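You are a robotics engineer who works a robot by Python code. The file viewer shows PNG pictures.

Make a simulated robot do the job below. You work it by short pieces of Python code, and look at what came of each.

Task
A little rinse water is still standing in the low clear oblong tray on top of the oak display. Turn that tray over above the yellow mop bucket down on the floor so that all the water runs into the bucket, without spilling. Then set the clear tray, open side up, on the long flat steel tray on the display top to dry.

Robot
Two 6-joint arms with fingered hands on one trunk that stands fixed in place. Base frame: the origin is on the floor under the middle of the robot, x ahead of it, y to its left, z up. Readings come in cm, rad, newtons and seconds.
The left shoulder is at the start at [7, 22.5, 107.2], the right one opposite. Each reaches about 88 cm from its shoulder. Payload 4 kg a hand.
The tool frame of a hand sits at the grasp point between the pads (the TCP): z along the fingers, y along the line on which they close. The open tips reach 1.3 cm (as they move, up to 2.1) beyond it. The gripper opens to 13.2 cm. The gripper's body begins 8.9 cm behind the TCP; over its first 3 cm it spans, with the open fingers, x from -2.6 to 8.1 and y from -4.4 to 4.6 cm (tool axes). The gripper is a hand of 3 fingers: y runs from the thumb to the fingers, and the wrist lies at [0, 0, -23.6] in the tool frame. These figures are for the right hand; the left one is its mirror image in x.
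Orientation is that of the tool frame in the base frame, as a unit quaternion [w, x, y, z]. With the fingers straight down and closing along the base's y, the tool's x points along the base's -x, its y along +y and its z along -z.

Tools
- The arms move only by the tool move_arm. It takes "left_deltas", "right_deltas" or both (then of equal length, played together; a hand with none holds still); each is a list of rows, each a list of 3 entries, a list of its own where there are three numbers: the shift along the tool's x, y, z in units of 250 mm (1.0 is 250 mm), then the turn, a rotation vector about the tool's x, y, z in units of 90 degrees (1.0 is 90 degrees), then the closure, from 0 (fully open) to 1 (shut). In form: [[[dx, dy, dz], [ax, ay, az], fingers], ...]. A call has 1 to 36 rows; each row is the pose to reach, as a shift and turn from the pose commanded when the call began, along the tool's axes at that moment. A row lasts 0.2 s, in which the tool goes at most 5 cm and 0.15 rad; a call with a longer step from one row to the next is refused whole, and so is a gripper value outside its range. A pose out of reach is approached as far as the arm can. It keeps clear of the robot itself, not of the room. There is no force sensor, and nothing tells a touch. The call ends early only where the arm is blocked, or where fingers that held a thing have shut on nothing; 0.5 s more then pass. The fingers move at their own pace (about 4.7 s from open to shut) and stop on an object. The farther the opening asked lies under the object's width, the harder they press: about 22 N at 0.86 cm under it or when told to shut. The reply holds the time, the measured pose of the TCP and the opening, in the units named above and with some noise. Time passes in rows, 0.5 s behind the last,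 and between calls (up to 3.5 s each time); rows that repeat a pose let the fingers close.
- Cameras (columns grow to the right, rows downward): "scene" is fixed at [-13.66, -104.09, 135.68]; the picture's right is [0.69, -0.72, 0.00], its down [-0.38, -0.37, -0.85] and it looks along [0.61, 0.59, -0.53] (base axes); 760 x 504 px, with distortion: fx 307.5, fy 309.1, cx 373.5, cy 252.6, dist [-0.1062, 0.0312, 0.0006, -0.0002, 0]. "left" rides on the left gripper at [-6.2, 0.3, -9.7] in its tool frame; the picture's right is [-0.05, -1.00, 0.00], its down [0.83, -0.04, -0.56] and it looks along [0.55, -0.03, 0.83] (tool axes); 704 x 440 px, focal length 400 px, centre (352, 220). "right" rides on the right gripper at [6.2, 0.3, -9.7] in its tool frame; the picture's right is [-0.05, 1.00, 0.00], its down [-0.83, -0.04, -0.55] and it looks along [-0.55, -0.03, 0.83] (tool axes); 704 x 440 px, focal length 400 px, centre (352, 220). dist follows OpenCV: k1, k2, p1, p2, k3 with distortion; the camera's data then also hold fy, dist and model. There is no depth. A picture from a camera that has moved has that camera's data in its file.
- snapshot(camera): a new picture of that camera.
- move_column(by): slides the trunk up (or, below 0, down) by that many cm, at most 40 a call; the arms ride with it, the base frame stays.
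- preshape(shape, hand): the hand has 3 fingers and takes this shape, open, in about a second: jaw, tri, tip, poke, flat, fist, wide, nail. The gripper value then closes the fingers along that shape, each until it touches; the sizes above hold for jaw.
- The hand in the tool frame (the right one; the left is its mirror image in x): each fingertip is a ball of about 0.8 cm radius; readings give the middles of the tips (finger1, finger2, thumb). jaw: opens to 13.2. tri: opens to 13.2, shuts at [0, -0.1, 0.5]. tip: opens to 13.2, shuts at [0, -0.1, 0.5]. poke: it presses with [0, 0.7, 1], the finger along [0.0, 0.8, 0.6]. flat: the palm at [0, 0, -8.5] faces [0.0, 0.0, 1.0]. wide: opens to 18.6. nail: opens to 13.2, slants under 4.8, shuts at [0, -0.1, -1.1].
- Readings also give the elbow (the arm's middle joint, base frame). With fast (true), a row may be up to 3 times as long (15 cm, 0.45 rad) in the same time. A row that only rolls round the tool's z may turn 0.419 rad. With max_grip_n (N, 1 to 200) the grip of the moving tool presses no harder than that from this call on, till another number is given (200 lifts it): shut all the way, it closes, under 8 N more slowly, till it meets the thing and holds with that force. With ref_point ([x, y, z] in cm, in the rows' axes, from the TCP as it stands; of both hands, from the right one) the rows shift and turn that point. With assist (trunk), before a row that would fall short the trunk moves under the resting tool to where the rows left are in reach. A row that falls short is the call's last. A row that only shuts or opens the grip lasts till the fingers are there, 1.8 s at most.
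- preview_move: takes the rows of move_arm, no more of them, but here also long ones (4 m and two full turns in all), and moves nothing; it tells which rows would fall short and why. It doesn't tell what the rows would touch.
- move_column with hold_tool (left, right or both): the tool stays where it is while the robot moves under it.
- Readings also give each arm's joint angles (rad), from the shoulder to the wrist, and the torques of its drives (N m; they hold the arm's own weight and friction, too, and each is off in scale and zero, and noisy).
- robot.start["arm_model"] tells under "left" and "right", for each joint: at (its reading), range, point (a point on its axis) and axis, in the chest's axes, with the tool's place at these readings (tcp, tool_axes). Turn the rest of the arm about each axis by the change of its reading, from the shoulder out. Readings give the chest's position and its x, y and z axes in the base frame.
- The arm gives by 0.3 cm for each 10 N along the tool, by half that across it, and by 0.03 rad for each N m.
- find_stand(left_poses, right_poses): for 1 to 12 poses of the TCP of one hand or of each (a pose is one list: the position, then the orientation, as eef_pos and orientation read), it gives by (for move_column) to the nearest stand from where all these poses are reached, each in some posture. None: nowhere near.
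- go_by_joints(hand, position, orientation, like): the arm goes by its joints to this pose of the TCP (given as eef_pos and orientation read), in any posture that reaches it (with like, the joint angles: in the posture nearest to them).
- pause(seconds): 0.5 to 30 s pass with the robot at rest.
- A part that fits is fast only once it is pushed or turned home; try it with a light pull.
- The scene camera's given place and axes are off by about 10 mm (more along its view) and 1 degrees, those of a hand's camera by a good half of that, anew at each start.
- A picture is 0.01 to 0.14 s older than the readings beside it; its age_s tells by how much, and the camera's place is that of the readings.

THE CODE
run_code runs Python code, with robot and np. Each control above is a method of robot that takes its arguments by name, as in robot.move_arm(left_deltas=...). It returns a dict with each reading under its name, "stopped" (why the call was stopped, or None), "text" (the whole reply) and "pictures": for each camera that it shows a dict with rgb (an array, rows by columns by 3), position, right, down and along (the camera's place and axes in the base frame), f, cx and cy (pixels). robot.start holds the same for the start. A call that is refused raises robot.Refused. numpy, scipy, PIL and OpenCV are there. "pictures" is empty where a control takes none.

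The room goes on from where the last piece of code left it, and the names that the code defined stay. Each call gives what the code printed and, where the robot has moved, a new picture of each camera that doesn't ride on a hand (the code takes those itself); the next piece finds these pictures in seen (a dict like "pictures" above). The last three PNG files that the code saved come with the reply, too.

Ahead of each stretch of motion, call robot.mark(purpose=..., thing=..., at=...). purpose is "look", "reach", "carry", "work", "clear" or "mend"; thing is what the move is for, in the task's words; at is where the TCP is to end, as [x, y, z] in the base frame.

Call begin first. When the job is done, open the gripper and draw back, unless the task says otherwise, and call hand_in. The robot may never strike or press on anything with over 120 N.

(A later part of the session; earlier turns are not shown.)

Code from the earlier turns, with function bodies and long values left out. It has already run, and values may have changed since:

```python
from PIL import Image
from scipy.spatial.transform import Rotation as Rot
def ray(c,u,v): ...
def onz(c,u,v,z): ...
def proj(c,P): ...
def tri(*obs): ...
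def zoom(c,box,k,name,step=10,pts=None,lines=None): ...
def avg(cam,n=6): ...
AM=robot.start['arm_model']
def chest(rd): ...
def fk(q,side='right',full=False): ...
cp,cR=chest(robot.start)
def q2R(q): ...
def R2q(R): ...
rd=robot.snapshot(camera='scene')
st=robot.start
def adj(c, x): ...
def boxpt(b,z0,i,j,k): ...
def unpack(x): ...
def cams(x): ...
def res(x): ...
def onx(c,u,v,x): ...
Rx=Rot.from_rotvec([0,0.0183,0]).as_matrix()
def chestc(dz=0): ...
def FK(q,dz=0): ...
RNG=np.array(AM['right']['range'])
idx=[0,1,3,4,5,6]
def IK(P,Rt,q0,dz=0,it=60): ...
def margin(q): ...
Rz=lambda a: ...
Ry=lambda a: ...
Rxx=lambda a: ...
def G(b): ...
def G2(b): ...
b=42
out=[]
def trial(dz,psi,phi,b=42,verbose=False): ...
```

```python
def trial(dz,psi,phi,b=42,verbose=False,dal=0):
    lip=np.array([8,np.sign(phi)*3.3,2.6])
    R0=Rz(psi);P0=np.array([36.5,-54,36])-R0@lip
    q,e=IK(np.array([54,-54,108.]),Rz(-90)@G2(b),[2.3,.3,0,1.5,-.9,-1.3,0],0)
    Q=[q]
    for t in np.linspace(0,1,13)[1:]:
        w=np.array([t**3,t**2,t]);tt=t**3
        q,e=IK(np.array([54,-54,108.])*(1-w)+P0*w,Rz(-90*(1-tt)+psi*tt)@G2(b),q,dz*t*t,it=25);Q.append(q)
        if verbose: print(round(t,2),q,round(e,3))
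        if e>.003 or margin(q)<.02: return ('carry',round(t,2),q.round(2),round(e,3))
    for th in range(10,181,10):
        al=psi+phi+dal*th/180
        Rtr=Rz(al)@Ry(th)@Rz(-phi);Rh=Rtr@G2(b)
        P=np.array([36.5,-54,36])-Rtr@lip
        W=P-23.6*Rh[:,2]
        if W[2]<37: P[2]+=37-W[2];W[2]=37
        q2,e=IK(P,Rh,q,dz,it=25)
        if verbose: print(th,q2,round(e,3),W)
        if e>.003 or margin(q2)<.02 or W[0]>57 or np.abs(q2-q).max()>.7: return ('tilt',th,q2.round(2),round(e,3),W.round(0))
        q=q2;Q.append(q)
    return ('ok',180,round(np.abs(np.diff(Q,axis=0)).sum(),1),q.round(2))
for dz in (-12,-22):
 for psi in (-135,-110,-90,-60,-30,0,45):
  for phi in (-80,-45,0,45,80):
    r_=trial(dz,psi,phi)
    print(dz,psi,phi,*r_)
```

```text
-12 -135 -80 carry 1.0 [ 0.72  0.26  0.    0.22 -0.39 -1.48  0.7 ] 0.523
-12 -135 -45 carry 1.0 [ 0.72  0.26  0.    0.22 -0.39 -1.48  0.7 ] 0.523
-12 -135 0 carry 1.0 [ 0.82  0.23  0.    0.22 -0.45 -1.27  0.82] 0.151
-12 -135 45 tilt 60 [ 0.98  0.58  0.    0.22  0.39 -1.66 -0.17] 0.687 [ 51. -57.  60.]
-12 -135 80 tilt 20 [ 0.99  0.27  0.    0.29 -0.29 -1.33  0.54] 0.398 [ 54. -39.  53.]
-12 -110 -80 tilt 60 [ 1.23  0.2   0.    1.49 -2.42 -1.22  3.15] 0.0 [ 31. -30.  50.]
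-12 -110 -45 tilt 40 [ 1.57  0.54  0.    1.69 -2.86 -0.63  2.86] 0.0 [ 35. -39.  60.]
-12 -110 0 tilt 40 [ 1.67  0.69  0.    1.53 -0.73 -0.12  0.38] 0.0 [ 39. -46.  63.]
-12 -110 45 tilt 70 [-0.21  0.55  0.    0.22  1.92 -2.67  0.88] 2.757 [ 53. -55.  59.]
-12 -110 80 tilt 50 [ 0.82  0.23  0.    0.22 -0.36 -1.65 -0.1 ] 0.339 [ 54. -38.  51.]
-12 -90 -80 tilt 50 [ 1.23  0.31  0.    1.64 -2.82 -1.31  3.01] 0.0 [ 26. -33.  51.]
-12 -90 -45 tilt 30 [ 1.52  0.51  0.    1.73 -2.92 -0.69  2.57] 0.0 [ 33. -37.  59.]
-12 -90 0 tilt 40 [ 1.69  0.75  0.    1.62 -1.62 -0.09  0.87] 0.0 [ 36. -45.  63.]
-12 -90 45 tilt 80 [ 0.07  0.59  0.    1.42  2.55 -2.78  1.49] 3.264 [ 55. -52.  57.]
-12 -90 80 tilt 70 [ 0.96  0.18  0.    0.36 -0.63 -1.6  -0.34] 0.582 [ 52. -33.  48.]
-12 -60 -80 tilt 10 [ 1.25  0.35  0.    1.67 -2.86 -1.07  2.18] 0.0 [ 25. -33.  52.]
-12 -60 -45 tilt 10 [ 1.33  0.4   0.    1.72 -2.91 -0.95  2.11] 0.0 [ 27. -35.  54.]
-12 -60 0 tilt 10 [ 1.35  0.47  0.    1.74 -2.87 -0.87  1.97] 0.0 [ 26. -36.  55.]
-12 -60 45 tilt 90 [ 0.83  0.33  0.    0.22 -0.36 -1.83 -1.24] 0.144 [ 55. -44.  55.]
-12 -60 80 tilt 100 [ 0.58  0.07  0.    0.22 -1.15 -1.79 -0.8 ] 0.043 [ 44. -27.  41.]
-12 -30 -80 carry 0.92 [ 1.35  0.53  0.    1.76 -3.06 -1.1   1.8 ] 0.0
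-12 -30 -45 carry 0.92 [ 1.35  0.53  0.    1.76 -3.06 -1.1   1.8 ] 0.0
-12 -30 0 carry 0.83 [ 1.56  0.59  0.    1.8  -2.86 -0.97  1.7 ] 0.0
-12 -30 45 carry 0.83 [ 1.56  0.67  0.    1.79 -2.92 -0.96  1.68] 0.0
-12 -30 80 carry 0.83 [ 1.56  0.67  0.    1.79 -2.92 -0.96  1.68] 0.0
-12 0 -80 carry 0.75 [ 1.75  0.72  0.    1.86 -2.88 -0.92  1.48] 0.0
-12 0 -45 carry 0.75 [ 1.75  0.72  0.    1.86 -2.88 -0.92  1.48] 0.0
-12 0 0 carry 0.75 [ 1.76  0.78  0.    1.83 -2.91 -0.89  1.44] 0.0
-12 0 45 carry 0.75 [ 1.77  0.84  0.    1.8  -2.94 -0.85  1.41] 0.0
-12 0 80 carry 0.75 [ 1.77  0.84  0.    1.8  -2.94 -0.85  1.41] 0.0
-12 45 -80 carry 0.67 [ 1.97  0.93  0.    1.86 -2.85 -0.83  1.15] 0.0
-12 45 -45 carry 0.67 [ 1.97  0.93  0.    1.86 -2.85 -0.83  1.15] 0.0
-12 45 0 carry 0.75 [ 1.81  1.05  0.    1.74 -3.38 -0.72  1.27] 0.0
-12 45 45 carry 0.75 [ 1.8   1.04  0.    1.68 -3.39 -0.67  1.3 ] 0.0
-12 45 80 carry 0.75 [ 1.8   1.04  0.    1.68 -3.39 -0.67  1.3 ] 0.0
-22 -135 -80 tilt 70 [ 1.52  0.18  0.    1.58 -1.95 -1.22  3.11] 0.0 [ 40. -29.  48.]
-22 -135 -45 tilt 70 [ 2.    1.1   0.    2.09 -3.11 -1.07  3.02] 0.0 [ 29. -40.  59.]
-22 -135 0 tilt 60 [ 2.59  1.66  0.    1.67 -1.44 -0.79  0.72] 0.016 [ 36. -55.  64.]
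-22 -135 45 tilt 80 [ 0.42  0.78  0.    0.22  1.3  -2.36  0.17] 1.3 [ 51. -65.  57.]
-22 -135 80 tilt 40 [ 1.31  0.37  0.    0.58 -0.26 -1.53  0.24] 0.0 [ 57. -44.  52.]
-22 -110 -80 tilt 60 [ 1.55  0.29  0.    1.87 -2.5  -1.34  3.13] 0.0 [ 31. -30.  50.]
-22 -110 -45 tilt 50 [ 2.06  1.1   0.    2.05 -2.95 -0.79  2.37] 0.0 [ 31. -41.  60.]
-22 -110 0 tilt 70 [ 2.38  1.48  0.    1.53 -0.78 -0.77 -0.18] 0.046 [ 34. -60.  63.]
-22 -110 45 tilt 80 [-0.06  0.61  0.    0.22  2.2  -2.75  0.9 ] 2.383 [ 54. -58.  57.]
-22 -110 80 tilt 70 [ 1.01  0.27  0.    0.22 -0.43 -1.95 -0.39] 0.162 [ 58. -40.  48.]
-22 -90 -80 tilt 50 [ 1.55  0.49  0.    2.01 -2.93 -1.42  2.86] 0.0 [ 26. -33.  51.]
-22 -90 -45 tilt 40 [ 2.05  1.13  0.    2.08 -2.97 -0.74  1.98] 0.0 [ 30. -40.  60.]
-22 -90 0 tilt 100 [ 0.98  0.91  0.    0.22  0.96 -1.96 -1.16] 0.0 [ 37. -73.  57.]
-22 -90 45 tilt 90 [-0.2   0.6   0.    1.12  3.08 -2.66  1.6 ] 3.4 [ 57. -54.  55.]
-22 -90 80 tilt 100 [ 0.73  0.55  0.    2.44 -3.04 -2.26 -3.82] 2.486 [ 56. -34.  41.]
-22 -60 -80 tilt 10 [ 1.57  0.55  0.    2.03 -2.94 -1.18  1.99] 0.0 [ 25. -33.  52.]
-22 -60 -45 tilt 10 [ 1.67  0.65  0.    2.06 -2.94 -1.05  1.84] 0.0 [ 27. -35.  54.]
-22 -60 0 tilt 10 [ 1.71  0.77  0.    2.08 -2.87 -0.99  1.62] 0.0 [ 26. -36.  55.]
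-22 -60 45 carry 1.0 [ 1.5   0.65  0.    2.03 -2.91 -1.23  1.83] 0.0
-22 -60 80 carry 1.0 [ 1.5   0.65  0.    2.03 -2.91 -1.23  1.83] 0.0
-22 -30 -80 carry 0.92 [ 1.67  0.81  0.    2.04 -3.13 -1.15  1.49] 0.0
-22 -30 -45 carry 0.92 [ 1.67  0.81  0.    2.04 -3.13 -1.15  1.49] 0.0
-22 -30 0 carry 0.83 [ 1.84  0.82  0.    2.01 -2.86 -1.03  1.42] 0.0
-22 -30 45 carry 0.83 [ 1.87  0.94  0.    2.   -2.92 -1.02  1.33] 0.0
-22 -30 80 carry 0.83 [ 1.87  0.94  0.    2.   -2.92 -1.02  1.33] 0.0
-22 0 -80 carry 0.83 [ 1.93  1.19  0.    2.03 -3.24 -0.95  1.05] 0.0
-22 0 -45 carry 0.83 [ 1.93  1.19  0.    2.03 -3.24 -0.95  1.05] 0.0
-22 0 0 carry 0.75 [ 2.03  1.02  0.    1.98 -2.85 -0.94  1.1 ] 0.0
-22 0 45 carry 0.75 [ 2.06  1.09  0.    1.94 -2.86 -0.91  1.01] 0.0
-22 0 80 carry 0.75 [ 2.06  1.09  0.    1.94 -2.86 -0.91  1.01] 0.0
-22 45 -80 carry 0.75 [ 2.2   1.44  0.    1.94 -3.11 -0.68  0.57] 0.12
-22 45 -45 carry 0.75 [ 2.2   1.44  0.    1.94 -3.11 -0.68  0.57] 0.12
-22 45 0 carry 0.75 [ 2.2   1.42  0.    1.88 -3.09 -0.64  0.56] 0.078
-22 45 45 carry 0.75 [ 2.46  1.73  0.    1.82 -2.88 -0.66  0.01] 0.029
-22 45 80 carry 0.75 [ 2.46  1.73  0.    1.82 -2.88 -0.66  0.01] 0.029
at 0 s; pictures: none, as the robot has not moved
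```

```python
b=43
def pourpose(rho,pp,lipxy,zlow,gx=-0.5,gz=4.0,az=-90):
    Rh=Rz(az)@G2(90-pp)@Rz(-rho)
    Rtr=Rh@G2(b).T
    cs=np.array([[i*8-gx,j*3.35,k*5.5-gz] for i in(-1,1) for j in(-1,1) for k in(0,1)])@Rtr.T
    lip=Rtr@np.array([8-gx,3.35,5.5-gz])
    P=np.array([lipxy[0]-lip[0],lipxy[1]-lip[1],zlow-cs[:,2].min()])
    return P,Rh,Rtr,P+lip
for dz in (-10,-16):
    q=np.array([1.3,.2,0,1.4,-1.5,-.8,1.5])
    for rho,pp in [(0,47),(30,47),(60,45),(90,40),(120,30),(150,12),(170,-8),(180,-20),(180,-30),(180,-35)]:
        P,Rh,Rtr,lip=pourpose(rho,pp,(37,-55),34)
        q,e=IK(P,Rh,q,dz); print(dz,rho,pp,'g',Rtr[2].round(2),'tilt',round(np.degrees(np.arccos(min(1,Rtr[2,2])))),q.round(2),round(e,3),P.round(1),(P-23.6*Rh[:,2]).round(1),lip.round(1))
from scipy.spatial.transform import Slerp
def rows_from(P0,R0,poses,grips):
    rows=[];pp,Rp=P0,R0;ms=ma=0
    for (P,Rm),g in zip(poses,grips):
        rows.append([(R0.T@(P-P0)/25).tolist(),(Rot.from_matrix(R0.T@Rm).as_rotvec()/(np.pi/2)).tolist(),float(g)])
        ms=max(ms,np.linalg.norm(P-pp));ma=max(ma,Rot.from_matrix(Rp.T@Rm).magnitude());pp,Rp=P,Rm
    print('rows',len(rows),'max step',round(ms,2),round(ma,3))
    return rows
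def ease(n,a=.3):
    t=np.linspace(0,1,2001);v=np.minimum(1,np.minimum(t,1-t)/a);v=.5-.5*np.cos(np.pi*v);s_=np.cumsum(v);s_/=s_[-1]
    return np.interp(np.arange(1,n+1)/n,t,s_)
def pose(rd): return np.array(rd['right_eef_pos']),q2R(rd['right_orientation'])
print(rd.keys())
P0,R0=pose(st)
PA=np.array([61,-42,118.])
poses=[(P0+(PA-P0)*t,Rz(-85*t)@G2(16*t)) for t in ease(15)]
rows=rows_from(P0,R0,poses,[0.1*t for t in ease(15)])
print(robot.preview_move(right_deltas=rows)['text'])
print(robot.find_stand(right_poses=[[68.7,-56,104.7]+R2q(Rz(-90)@G2(43)),[77.4,-10.1,104.9]+R2q(Rz(-22)@G2(43)),[68.7,-56,110]+R2q(Rz(-90)@G2(43))])['text'])
```

```text
-10 0 47 g [ 0. -0.  1.] tilt 0 [ 1.35  0.23  0.    1.58 -2.05 -0.78  1.92] 0.0 [ 33.6 -46.5  38. ] [ 33.6 -30.4  55.3] [ 37.  -55.   39.5]
-10 30 47 g [-0.07 -0.34  0.94] tilt 20 [ 1.38  0.32  0.    1.69 -2.21 -0.84  1.49] 0.0 [ 30.5 -48.4  39.5] [ 30.5 -32.3  56.7] [ 37.  -55.   39.2]
-10 60 45 g [-0.22 -0.61  0.76] tilt 41 [ 1.4   0.41  0.    1.74 -2.28 -0.91  0.97] 0.0 [ 29.1 -51.2  41. ] [ 29.1 -34.5  57.7] [ 37.  -55.   38.2]
-10 90 40 g [-0.44 -0.77  0.47] tilt 62 [ 1.39  0.43  0.    1.7  -2.24 -0.96  0.38] 0.0 [ 29.8 -53.6  42.2] [ 29.8 -35.5  57.3] [ 37.  -55.   36.6]
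-10 120 30 g [-0.66 -0.75  0.07] tilt 86 [ 1.31  0.31  0.    1.53 -2.02 -1.05 -0.24] 0.0 [ 32.4 -54.2  42.4] [ 32.4 -33.8  54.2] [ 37.  -55.   34.4]
-10 150 12 g [-0.76 -0.49 -0.43] tilt 115 [ 1.1   0.13  0.    1.15 -1.71 -1.31 -0.97] 0.0 [ 36.3 -52.1  42.7] [ 36.3 -29.   47.7] [ 37. -55.  34.]
-10 170 -8 g [-0.62 -0.17 -0.77] tilt 140 [ 0.58  0.05  0.    0.48 -1.64 -1.65 -1.79] 1.021 [ 39.  -49.3  41. ] [ 39.  -25.9  37.7] [ 37. -55.  34.]
-10 180 -20 g [-0.45 -0.   -0.89] tilt 153 [-0.04  0.05  0.    0.22 -1.84 -1.73 -2.56] 1.727 [ 40.3 -48.1  39.2] [ 40.3 -25.9  31.1] [ 37. -55.  34.]
-10 180 -30 g [-0.29 -0.   -0.96] tilt 163 [-0.09  0.07  0.    0.22 -1.98 -1.86 -2.52] 1.46 [ 40.3 -47.3  37.9] [ 40.3 -26.9  26.1] [ 37. -55.  34.]
-10 180 -35 g [-0.21 -0.   -0.98] tilt 168 [-0.19  0.08  0.    0.22 -2.06 -1.9  -2.57] 1.664 [ 40.3 -47.   37.2] [ 40.3 -27.7  23.7] [ 37. -55.  34.]
-16 0 47 g [ 0. -0.  1.] tilt 0 [ 1.54  0.29  0.    1.8  -2.11 -0.85  1.93] 0.0 [ 33.6 -46.5  38. ] [ 33.6 -30.4  55.3] [ 37.  -55.   39.5]
-16 30 47 g [-0.07 -0.34  0.94] tilt 20 [ 1.57  0.41  0.    1.91 -2.26 -0.93  1.45] 0.0 [ 30.5 -48.4  39.5] [ 30.5 -32.3  56.7] [ 37.  -55.   39.2]
-16 60 45 g [-0.22 -0.61  0.76] tilt 41 [ 1.6   0.54  0.    1.95 -2.33 -1.01  0.89] 0.0 [ 29.1 -51.2  41. ] [ 29.1 -34.5  57.7] [ 37.  -55.   38.2]
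-16 90 40 g [-0.44 -0.77  0.47] tilt 62 [ 1.6   0.55  0.    1.91 -2.3  -1.08  0.31] 0.0 [ 29.8 -53.6  42.2] [ 29.8 -35.5  57.3] [ 37.  -55.   36.6]
-16 120 30 g [-0.66 -0.75  0.07] tilt 86 [ 1.51  0.39  0.    1.76 -2.1  -1.14 -0.24] 0.0 [ 32.4 -54.2  42.4] [ 32.4 -33.8  54.2] [ 37.  -55.   34.4]
-16 150 12 g [-0.76 -0.49 -0.43] tilt 115 [ 1.31  0.16  0.    1.45 -1.77 -1.34 -0.89] 0.0 [ 36.3 -52.1  42.7] [ 36.3 -29.   47.7] [ 37. -55.  34.]
-16 170 -8 g [-0.62 -0.17 -0.77] tilt 140 [ 0.92  0.06  0.    0.77 -1.63 -1.67 -1.53] 0.0 [ 39.  -49.3  41. ] [ 39.  -25.9  37.7] [ 37. -55.  34.]
-16 180 -20 g [-0.45 -0.   -0.89] tilt 153 [ 0.21  0.05  0.    0.22 -1.79 -1.77 -2.37] 1.059 [ 40.3 -48.1  39.2] [ 40.3 -25.9  31.1] [ 37. -55.  34.]
-16 180 -30 g [-0.29 -0.   -0.96] tilt 163 [-0.02  0.07  0.    0.22 -1.97 -1.85 -2.53] 1.37 [ 40.3 -47.3  37.9] [ 40.3 -26.9  26.1] [ 37. -55.  34.]
-16 180 -35 g [-0.21 -0.   -0.98] tilt 168 [-0.13  0.08  0.    0.22 -2.05 -1.88 -2.59] 1.612 [ 40.3 -47.   37.2] [ 40.3 -27.7  23.7] [ 37. -55.  34.]
dict_keys(['stopped', 'text', 'taken', 'pictures'])
rows 15 max step 2.05 0.144
every row is in reach
right fingertips at the last pose, as now bent (base frame): [[68.2, -40.5, 117.3], [68.4, -42.8, 118.0], [53.4, -42.9, 117.7]]
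by: None
at 0 s; pictures: scene
```

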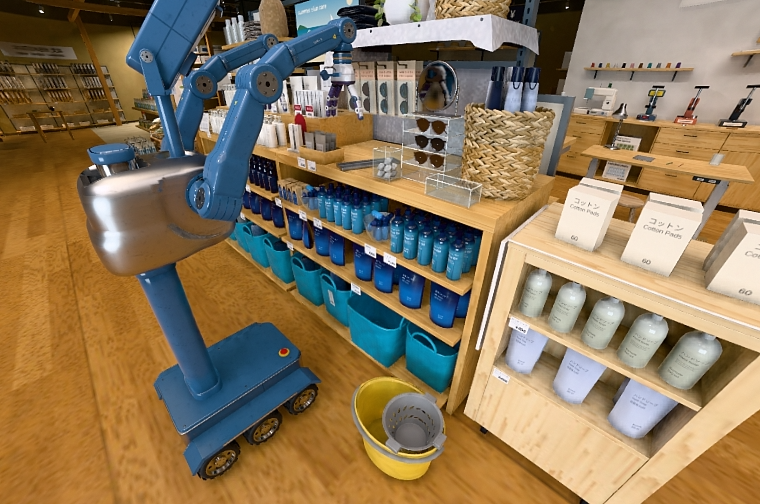

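```python
for nm,P,Rm in [('g43',[68.7,-56,104.7],Rz(-90)@G2(43)),('g43up',[68.7,-56,110],Rz(-90)@G2(43)),('g47',[68.7,-55.5,104.7],Rz(-90)@G2(47)),('p43',[77.4,-10.1,104.9],Rz(-22)@G2(43)),('p43far',[79.3,-10.9,104.9],Rz(-22)@G2(43)),('p40',[77.4,-10.1,104.9],Rz(-22)@G2(40)),('p45far',[80.2,-11.2,104.9],Rz(-22)@G2(45))]:
    print(nm,robot.find_stand(right_poses=[list(P)+R2q(Rm)])['text'])
    print(robot.preview_move(right_deltas=rows_from(P0,R0,[(np.array(P),Rm)],[.3]))['text'])
```

```text
g43 by: None
rows 1 max step 41.28 1.706
right hand would fall short: row 1 (row 1: the arm is stretched; short by 2.2 cm and 0.087 rad; the last pose is in reach with the trunk moved by 10.0 cm; with assist the robot looks for a place from which the rows are in reach)
right fingertips at the last pose, as now bent (base frame): [[76.1, -55.6, 103.7], [76.1, -57.3, 105.4], [61.2, -56.4, 104.5]]
g43up by: None
rows 1 max step 39.04 1.706
right hand would fall short: row 1 (row 1: the arm is stretched; short by 4.9 cm and 0.209 rad; the last pose is in reach with the trunk moved by 15.0 cm; with assist the robot looks for a place from which the rows are in reach)
right fingertips at the last pose, as now bent (base frame): [[76.1, -55.6, 109.0], [76.0, -57.3, 110.7], [61.1, -56.4, 109.8]]
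g47 by: None
rows 1 max step 40.87 1.731
right hand would fall short: row 1 (row 1: the arm is stretched; short by 1.1 cm and 0.035 rad; the last pose is in reach with the trunk moved by 5.0 cm; with assist the robot looks for a place from which the rows are in reach)
right fingertips at the last pose, as now bent (base frame): [[76.1, -55.2, 103.7], [76.1, -56.8, 105.4], [61.2, -55.9, 104.5]]
p43 by: None
rows 1 max step 32.13 0.841
right hand would fall short: row 1 (row 1: the arm would meet the robot's body; short by 7.9 cm and 0.209 rad; no clear posture reaches the last pose from here; it does with the tool turned by [0.349, -0.14, 0.367] rad about the base axes; with assist the robot looks for a place from which the rows are in reach)
right fingertips at the last pose, as now bent (base frame): [[79.7, -3.2, 103.9], [81.3, -3.8, 105.6], [74.8, -17.3, 104.8]]
p43far by: 20.0
rows 1 max step 33.2 0.841
right hand would fall short: row 1 (row 1: the arm would meet the robot's body; short by 6.2 cm and 0.157 rad; the last pose is in reach with the trunk moved by 20.0 cm; with assist the robot looks for a place from which the rows are in reach)
right fingertips at the last pose, as now bent (base frame): [[81.6, -4.0, 104.0], [83.2, -4.6, 105.6], [76.7, -18.1, 104.8]]
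p40 by: None
rows 1 max step 32.13 0.795
right hand would fall short: row 1 (row 1: the arm would meet the robot's body; short by 7.0 cm and 0.175 rad; the last pose is in reach with the trunk moved by -10.0 cm; with assist the robot looks for a place from which the rows are in reach)
right fingertips at the last pose, as now bent (base frame): [[79.6, -3.1, 104.0], [81.3, -3.8, 105.5], [74.8, -17.3, 104.8]]
p45far by: 20.0
rows 1 max step 33.76 0.872
right hand would fall short: row 1 (row 1: the arm would meet the robot's body; short by 6.0 cm and 0.157 rad; the last pose is in reach with the trunk moved by -5.0 cm; with assist the robot looks for a place from which the rows are in reach)
right fingertips at the last pose, as now bent (base frame): [[82.5, -4.3, 103.9], [84.1, -4.9, 105.7], [77.6, -18.4, 104.8]]
at 0 s; pictures: scene
```

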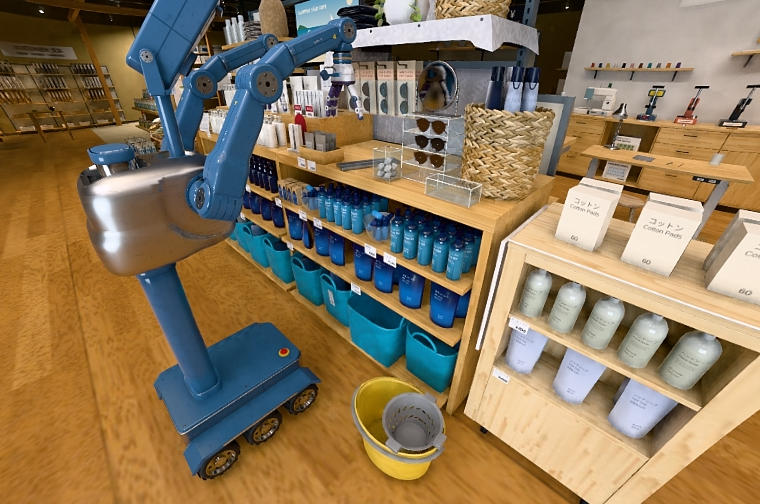

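```python
import re,io,contextlib,time
def pv(poses,dz=0,base=None):
    Pb,Rb=base if base is not None else (P0,R0)
    with contextlib.redirect_stdout(io.StringIO()):
        rows=rows_from(Pb,Rb,[(np.array(P)-[0,0,dz],Rm) for P,Rm in poses],[.3]*len(poses))
    t=robot.preview_move(right_deltas=rows)['text'].split('\n')[0]
    if 'every row' in t: return 'ok'
    m=re.search(r'\(row (\d+): (.*?); short by ([\d.]+) cm',t)
    return (m.group(1)+':'+m.group(2).split()[-1][:5]+m.group(3)) if m else t
t0=time.time()
Ld=Rz(-22)[:,0]
for bb in (30,36,43):
    for dz in (0,10,16,22):
        print(bb,dz,'grasp',pv([([68.7,-55.5,104.7],Rz(-90)@G2(bb))],dz),'place',[pv([(np.array([77.4,-10.1,104.9])+s_*Ld,Rz(-22)@G2(bb))],dz) for s_ in (-2,0,2,4)],round(time.time()-t0))
```

```text
30 0 grasp 1:stret6.6 place ['1:body3.5', 'ok', '1:stret4.4', '1:stret9.7'] 2
30 10 grasp 1:stret2.3 place ['1:body8.5', 'ok', 'ok', '1:stret2.4'] 3
30 16 grasp 1:stret1.5 place ['1:body10.2', 'ok', 'ok', '1:stret1.2'] 5
30 22 grasp 1:stret1.7 place ['ok', 'ok', 'ok', '1:stret1.5'] 7
36 0 grasp 1:stret4.2 place ['1:body7.1', '1:body4.9', 'ok', '1:stret3.1'] 8
36 10 grasp 1:stret0.9 place ['1:body11.5', '1:body9.3', 'ok', 'ok'] 10
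36 16 grasp 1:stret0.4 place ['1:body14.3', '1:body11.2', 'ok', 'ok'] 12
36 22 grasp 1:stret0.8 place ['1:body17.1', 'ok', 'ok', 'ok'] 14
43 0 grasp 1:stret2.1 place ['1:body8.7', '1:body7.9', '1:body6.4', 'ok'] 16
43 10 grasp ok place ['1:body13.1', '1:body12.3', '1:body10.6', 'ok'] 18
43 16 grasp ok place ['1:body16.3', '1:body15.2', '1:body12.8', 'ok'] 20
43 22 grasp ok place ['1:body19.5', '1:body18.1', '1:body13.8', 'ok'] 21
at 0 s; pictures: scene
```

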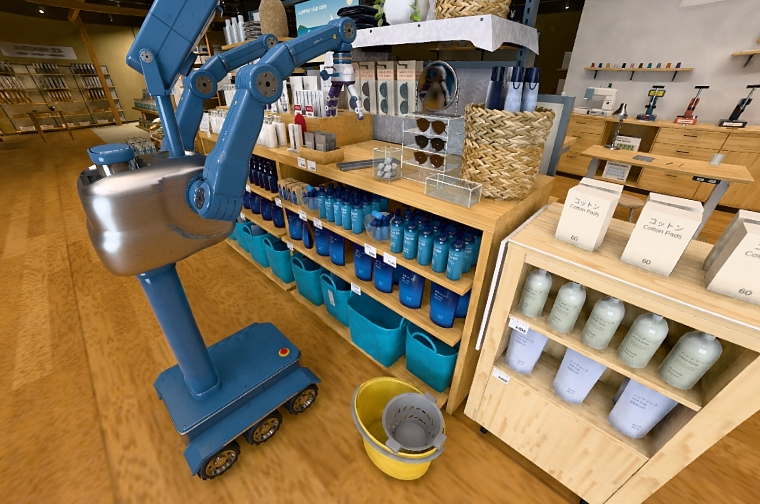

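```python
for bb in (38,41,44):
    for dz in (5,15,22):
        o=[]
        for s_ in (0,1,2,3,4):
            Pp=np.array([77.4,-10.1,104.9])+s_*Ld;Rp=Rz(-22)@G2(bb)
            q,e=IK(Pp-[0,0,dz],Rp,[2.3,-.3,0,1,-.3,-.7,-.7])
            o.append((pv([(Pp+[0,-10,4],Rp),(Pp+[0,0,4],Rp),(Pp,Rp)],dz),round(float(q[1]),3)))
        print(bb,dz,'grasp',pv([([68.7,-56.5,104.7],Rz(-90)@G2(bb)),([68.7,-56.5,110],Rz(-90)@G2(bb))],dz),'place',o)
# reach straight down
for z in (18,19,20,21,22,23): print(z,pv([([50,-35,70],R0),([12,-35,z+1.2],R0)]))
```

```text
38 5 grasp 1:stret2.2 place [('2:body2.3', -0.354), ('2:body0.4', -0.336), ('ok', -0.319), ('ok', -0.303), ('2:stret0.4', -0.287)]
38 15 grasp 1:stret0.6 place [('2:body2.2', -0.37), ('2:body0.5', -0.351), ('ok', -0.333), ('ok', -0.316), ('ok', -0.299)]
38 22 grasp 1:stret0.9 place [('2:body1.0', -0.367), ('ok', -0.348), ('ok', -0.33), ('ok', -0.313), ('ok', -0.296)]
41 5 grasp 1:shoul1.4 place [('2:body3.8', -0.374), ('2:body2.2', -0.356), ('2:body0.5', -0.338), ('ok', -0.32), ('ok', -0.304)]
41 15 grasp 2:stret1.0 place [('2:body3.5', -0.39), ('2:body1.9', -0.37), ('2:body0.4', -0.351), ('ok', -0.332), ('ok', -0.315)]
41 22 grasp 1:stret0.6 place [('2:body2.1', -0.384), ('2:body0.6', -0.365), ('ok', -0.346), ('ok', -0.328), ('ok', -0.311)]
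44 5 grasp 1:stret0.8 place [('2:body5.0', -0.395), ('2:body3.8', -0.375), ('2:body2.2', -0.356), ('2:body0.4', -0.338), ('ok', -0.321)]
44 15 grasp ok place [('2:body4.5', -0.409), ('2:body3.2', -0.388), ('2:body1.7', -0.368), ('ok', -0.349), ('ok', -0.331)]
44 22 grasp 1:stret0.5 place [('2:body3.2', -0.401), ('2:body1.7', -0.381), ('ok', -0.362), ('ok', -0.343), ('ok', -0.325)]
18 2:shoul39.1
19 2:shoul38.3
20 2:shoul37.1
21 2:shoul36.6
22 2:shoul35.8
23 2:shoul34.9
at 0 s; pictures: scene
```

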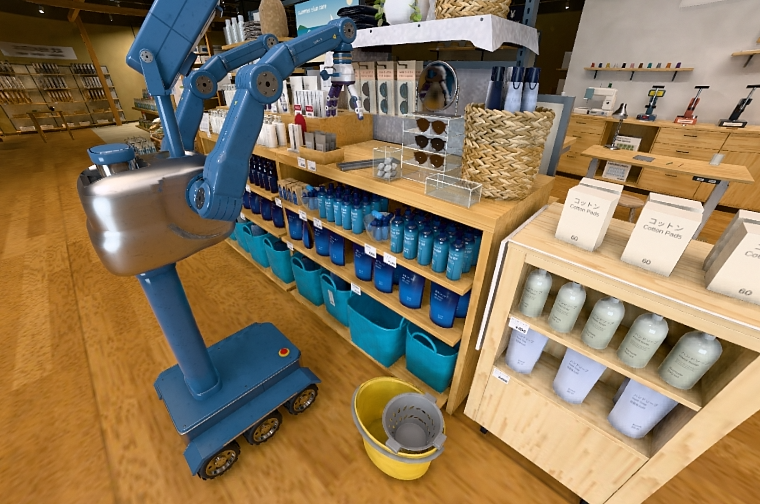

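```python
def GH(bb,dl): return G2(bb)@Rxx(-dl)
print((Rz(-90)@GH(42,5))[:,2])
for bb,dl in ((42,5),(44,5)):
    for dz in (5,12,18):
        o=[]
        for s_ in (0,1,2,3):
            Pp=np.array([77.4,-10.1,104.9])+s_*Ld;Rp=Rz(-22)@GH(bb,dl)
            o.append(pv([(Pp+[0,-10,4],Rp),(Pp+[0,0,4],Rp),(Pp,Rp)],dz))
        print(bb,dz,'grasp',pv([([68.7,-56.5,104.7],Rz(-90)@GH(bb,dl)),([68.7,-56.5,111],Rz(-90)@GH(bb,dl))],dz),'place',o)
GG=GH(43,5)
def pourpose(rho,pp,lipxy,zlow,gx=0,gz=4.0,az=-90):
    Rtr=Rz(az)@G2(90-pp)@Rz(-rho)@G2(43).T
    Rh=Rtr@GG
    cs=np.array([[i*8-gx,j*3.35,k*5.5-gz] for i in(-1,1) for j in(-1,1) for k in(0,1)])@Rtr.T
    lip=Rtr@np.array([8-gx,3.35,5.5-gz])
    P=np.array([lipxy[0]-lip[0],lipxy[1]-lip[1],zlow-cs[:,2].min()])
    return P,Rh,Rtr,P+lip
Rg=Rz(-90)@GG
print('carry',pv([([68.7,-56.5,108],Rg),([53,-54,108],Rg),([50,-51,90],Rg),([44,-49,76],Rg),([34,-47,66],Rg)],12))
keys=[(0,47,34),(30,47,34),(60,45,34),(90,40,34),(120,30,34),(150,12,34),(170,-8,36),(180,-20,41),(180,-30,45),(180,-35,48)]
for dz in (-12,-16,-20,-25):
    print('pour',dz,pv([(np.array([50,-51,78+dz]),Rg),(np.array([44,-49,64+dz]),Rg)]+[pourpose(a,c,(37,-55),z)[:2] for a,c,z in keys],dz))
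```

```text
[ 0.087 -0.667 -0.74 ]
42 5 grasp ok place ['2:body2.9', '2:body1.7', '3:body3.8', 'ok']
42 12 grasp ok place ['2:body3.0', '2:body1.6', 'ok', 'ok']
42 18 grasp ok place ['2:body2.2', '2:body0.9', 'ok', 'ok']
44 5 grasp ok place ['2:body3.7', '2:body2.6', '2:body1.2', 'ok']
44 12 grasp ok place ['2:body3.7', '2:body2.4', '2:body1.0', 'ok']
44 18 grasp ok place ['2:body2.9', '2:body1.5', 'ok', 'ok']
carry ok
pour -12 9:stret0.5
pour -16 11:stret2.5
pour -20 11:shoul0.4
pour -25 11:shoul0.7
at 0 s; pictures: scene
```

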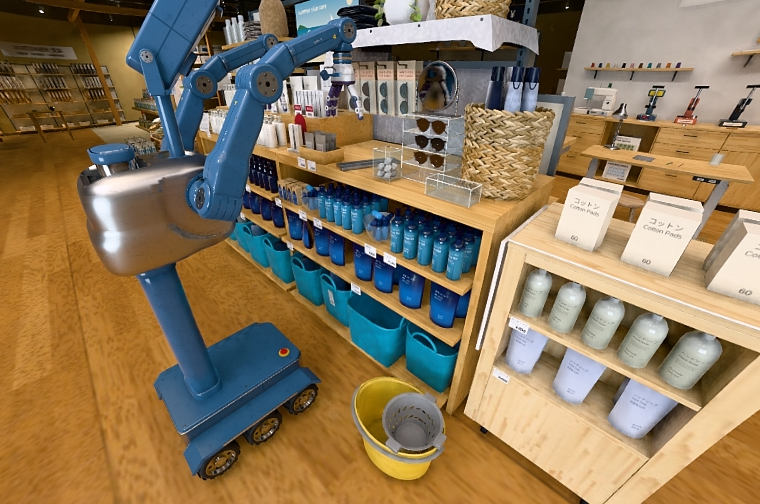

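```python
robot.mark(purpose='reach',thing='low clear oblong tray',at=[68.7,-56.5,104.7])
rd=robot.move_column(by=12)
print(rd['text'])
rd1=rd
r1=avg('right',3);s1=avg('scene',3);l1=avg('left',2)
Image.fromarray(r1['rgb']).resize((1408,880),Image.LANCZOS).save('r.png')
Image.fromarray(l1['rgb']).resize((1408,880),Image.LANCZOS).save('l.png')
```

```text
clock: 2.0
left_eef_pos: [55.17, 22.53, 136.17]
left_orientation: [-0.002, 0.0, 1.0, 0.0]
left_finger_gap: 13.17
left_shape: jaw
left_fingertips: [[-1.2, 7.44, 0.55], [1.17, 7.38, 0.53], [0.06, -7.63, 0.41]]
left_joint angles: [2.71, 0.0, 0.0, 0.792, 0.0, -1.902, 1.571]
left_joint torques: [10.41, 0.47, -0.39, -3.1, 0.06, -0.04, 0.07]
left_elbow: [23.4, 22.38, 147.32]
right_eef_pos: [54.95, -22.52, 136.18]
right_orientation: [-0.002, 0.0, 1.0, 0.0]
right_finger_gap: 13.19
right_shape: jaw
right_fingertips: [[1.18, 7.34, 0.51], [-1.17, 7.38, 0.5], [0.03, -7.48, 0.45]]
right_joint angles: [2.71, 0.0, 0.0, 0.791, 0.0, -1.906, -1.571]
right_joint torques: [17.63, -0.24, -0.67, -6.93, 0.04, -0.18, 0.04]
right_elbow: [23.22, -22.74, 147.51]
trunk travel left (down, up): [-72.5, 11.5]
chest position: [2.28, 0.13, 119.2]
chest axes: [[0.9998, 0.0, -0.0193], [0.0, 1.0, 0.0], [0.0193, 0.0, 0.9998]]
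at 2 s; pictures: scene, r.png, l.png
```

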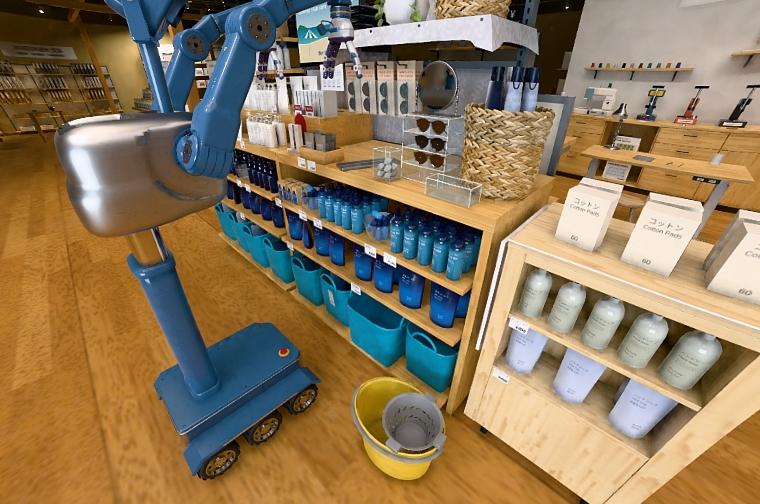

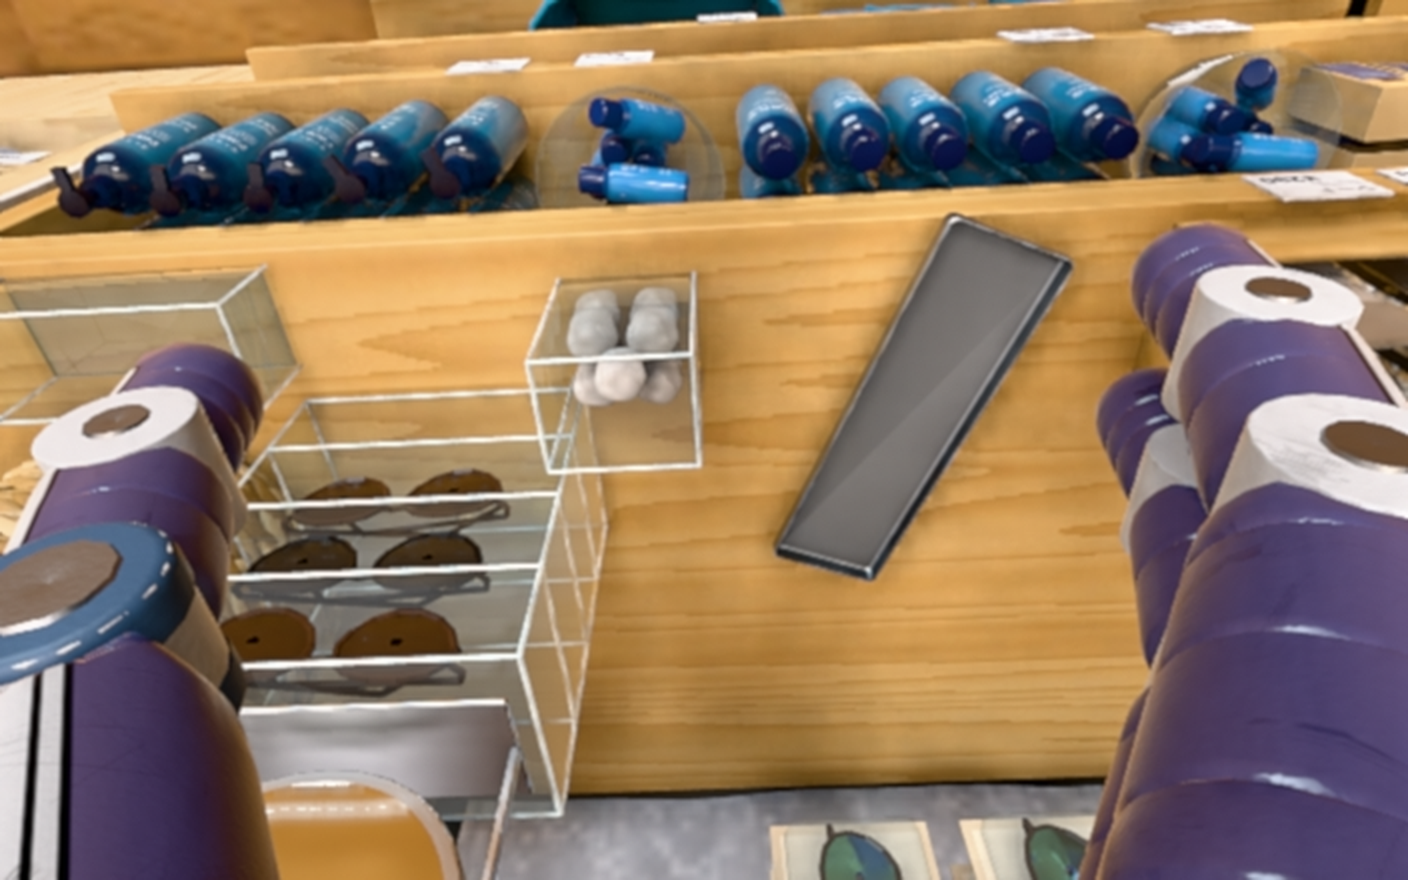

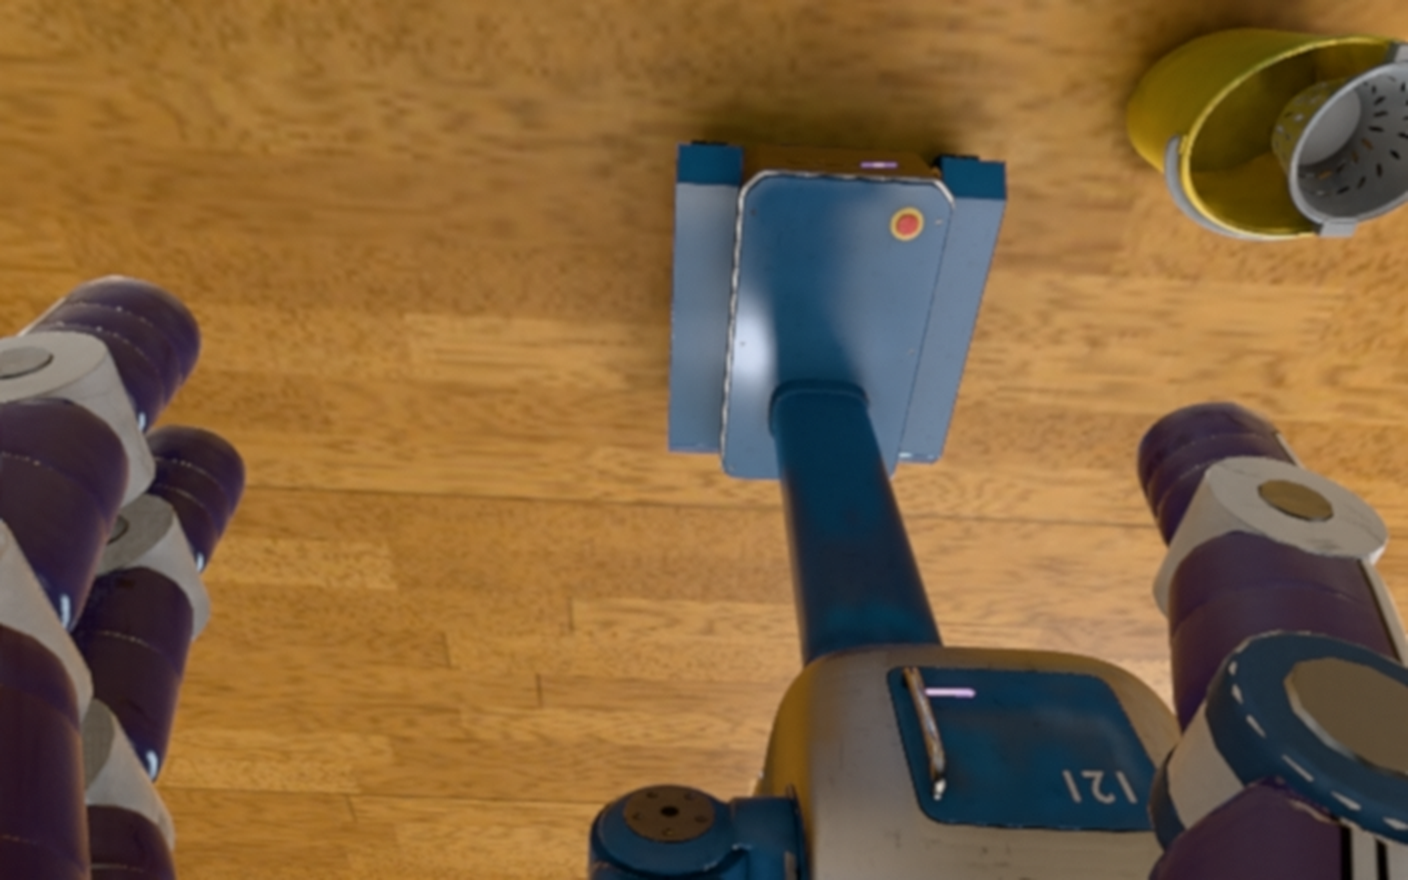

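```python
r1=avg('right',8)
P0,R0=pose(rd1)
PA=np.array([61.5,-44,120.])
E=ease(16,.25)
poses=[(P0+(PA-P0)*t,Rz(-86*t)@GH(18*t,4*t)) for t in E]
rows=rows_from(P0,R0,poses,[0.08*t for t in E])
t=robot.preview_move(right_deltas=rows)['text'];print(t)
if 'every row' in t:
    rd2=robot.move_arm(right_deltas=rows);print(rd2['text'])
    r2=avg('right',8);s2=avg('scene',3)
    Image.fromarray(r2['rgb']).resize((1408,880),Image.LANCZOS).save('r.png')
```

```text
rows 16 max step 2.31 0.128
every row is in reach
right fingertips at the last pose, as now bent (base frame): [[68.8, -42.3, 120.0], [69.0, -44.6, 120.7], [54.1, -44.8, 119.3]]
clock: 6.1
left_eef_pos: [55.15, 22.53, 136.2]
left_orientation: [-0.002, 0.0, 1.0, 0.0]
left_finger_gap: 13.17
left_shape: jaw
left_fingertips: [[-1.2, 7.44, 0.55], [1.17, 7.38, 0.53], [0.06, -7.63, 0.41]]
left_joint angles: [2.71, 0.0, 0.0, 0.791, 0.0, -1.904, 1.571]
left_joint torques: [10.82, 0.16, -0.36, -3.3, 0.08, 0.02, 0.03]
left_elbow: [23.4, 22.38, 147.32]
right_eef_pos: [61.64, -44.06, 120.31]
right_orientation: [0.139, 0.671, 0.724, -0.081]
right_finger_gap: 12.3
right_shape: jaw
right_fingertips: [[1.23, 6.88, 0.57], [-1.27, 6.94, 0.59], [0.04, -7.02, 0.41]]
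right_joint angles: [2.615, 0.302, 0.0, 1.133, -0.56, -1.319, -0.148]
right_joint torques: [20.38, -5.61, -0.51, -7.15, -0.28, 0.1, 0.01]
right_elbow: [25.11, -32.0, 144.41]
right joints allow a turn about the tool's z of: [3.142, -2.793]
trunk travel left (down, up): [-72.5, 11.5]
chest position: [2.26, 0.13, 119.2]
chest axes: [[0.9998, 0.0, -0.0191], [0.0, 1.0, 0.0], [0.0191, 0.0, 0.9998]]
at 6 s; pictures: scene, r.png
```

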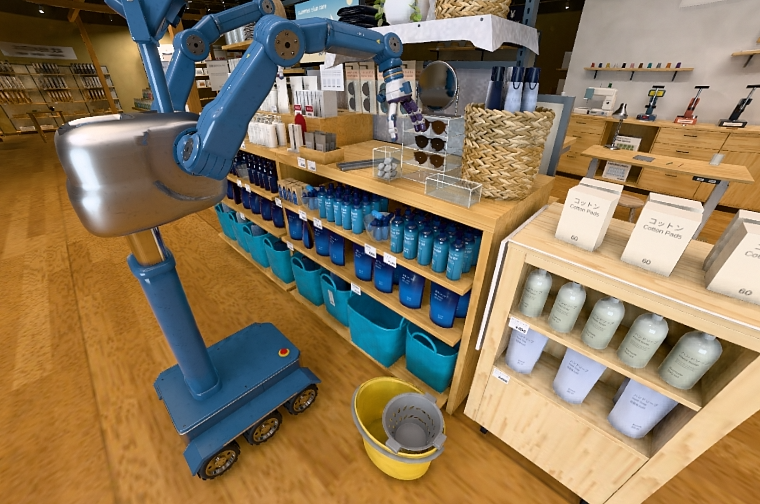

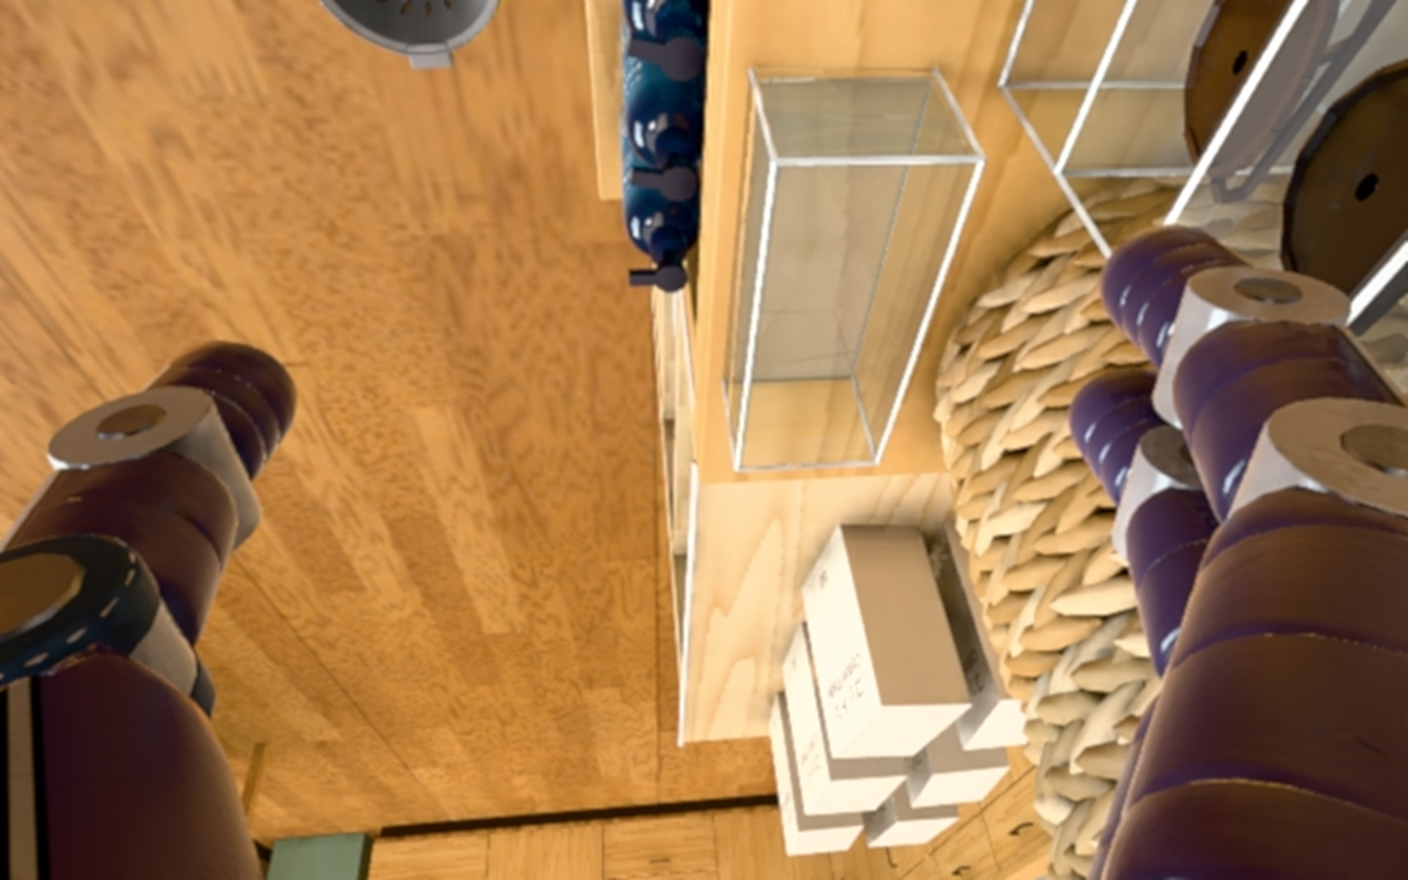

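```python
zoom(r2,(340,20,520,250),5,'a.png')
zoom(r1,(370,95,550,300),5,'b.png')
zoom(r1,(0,120,360,245),4,'c.png',step=20)
print(r1['position'],r2['position'],PA+poses[-1][1]@[6.2,.3,-9.7],R2q(poses[-1][1]))
```

```text
[ 48.91 -22.21 146.08] [ 60.66 -35.2  127.68] [ 60.503 -35.155 127.307] [0.137847595035948, 0.669198674601754, 0.7256328473284213, -0.08141342230928088]
at 6 s; pictures: a.png, b.png, c.png
```

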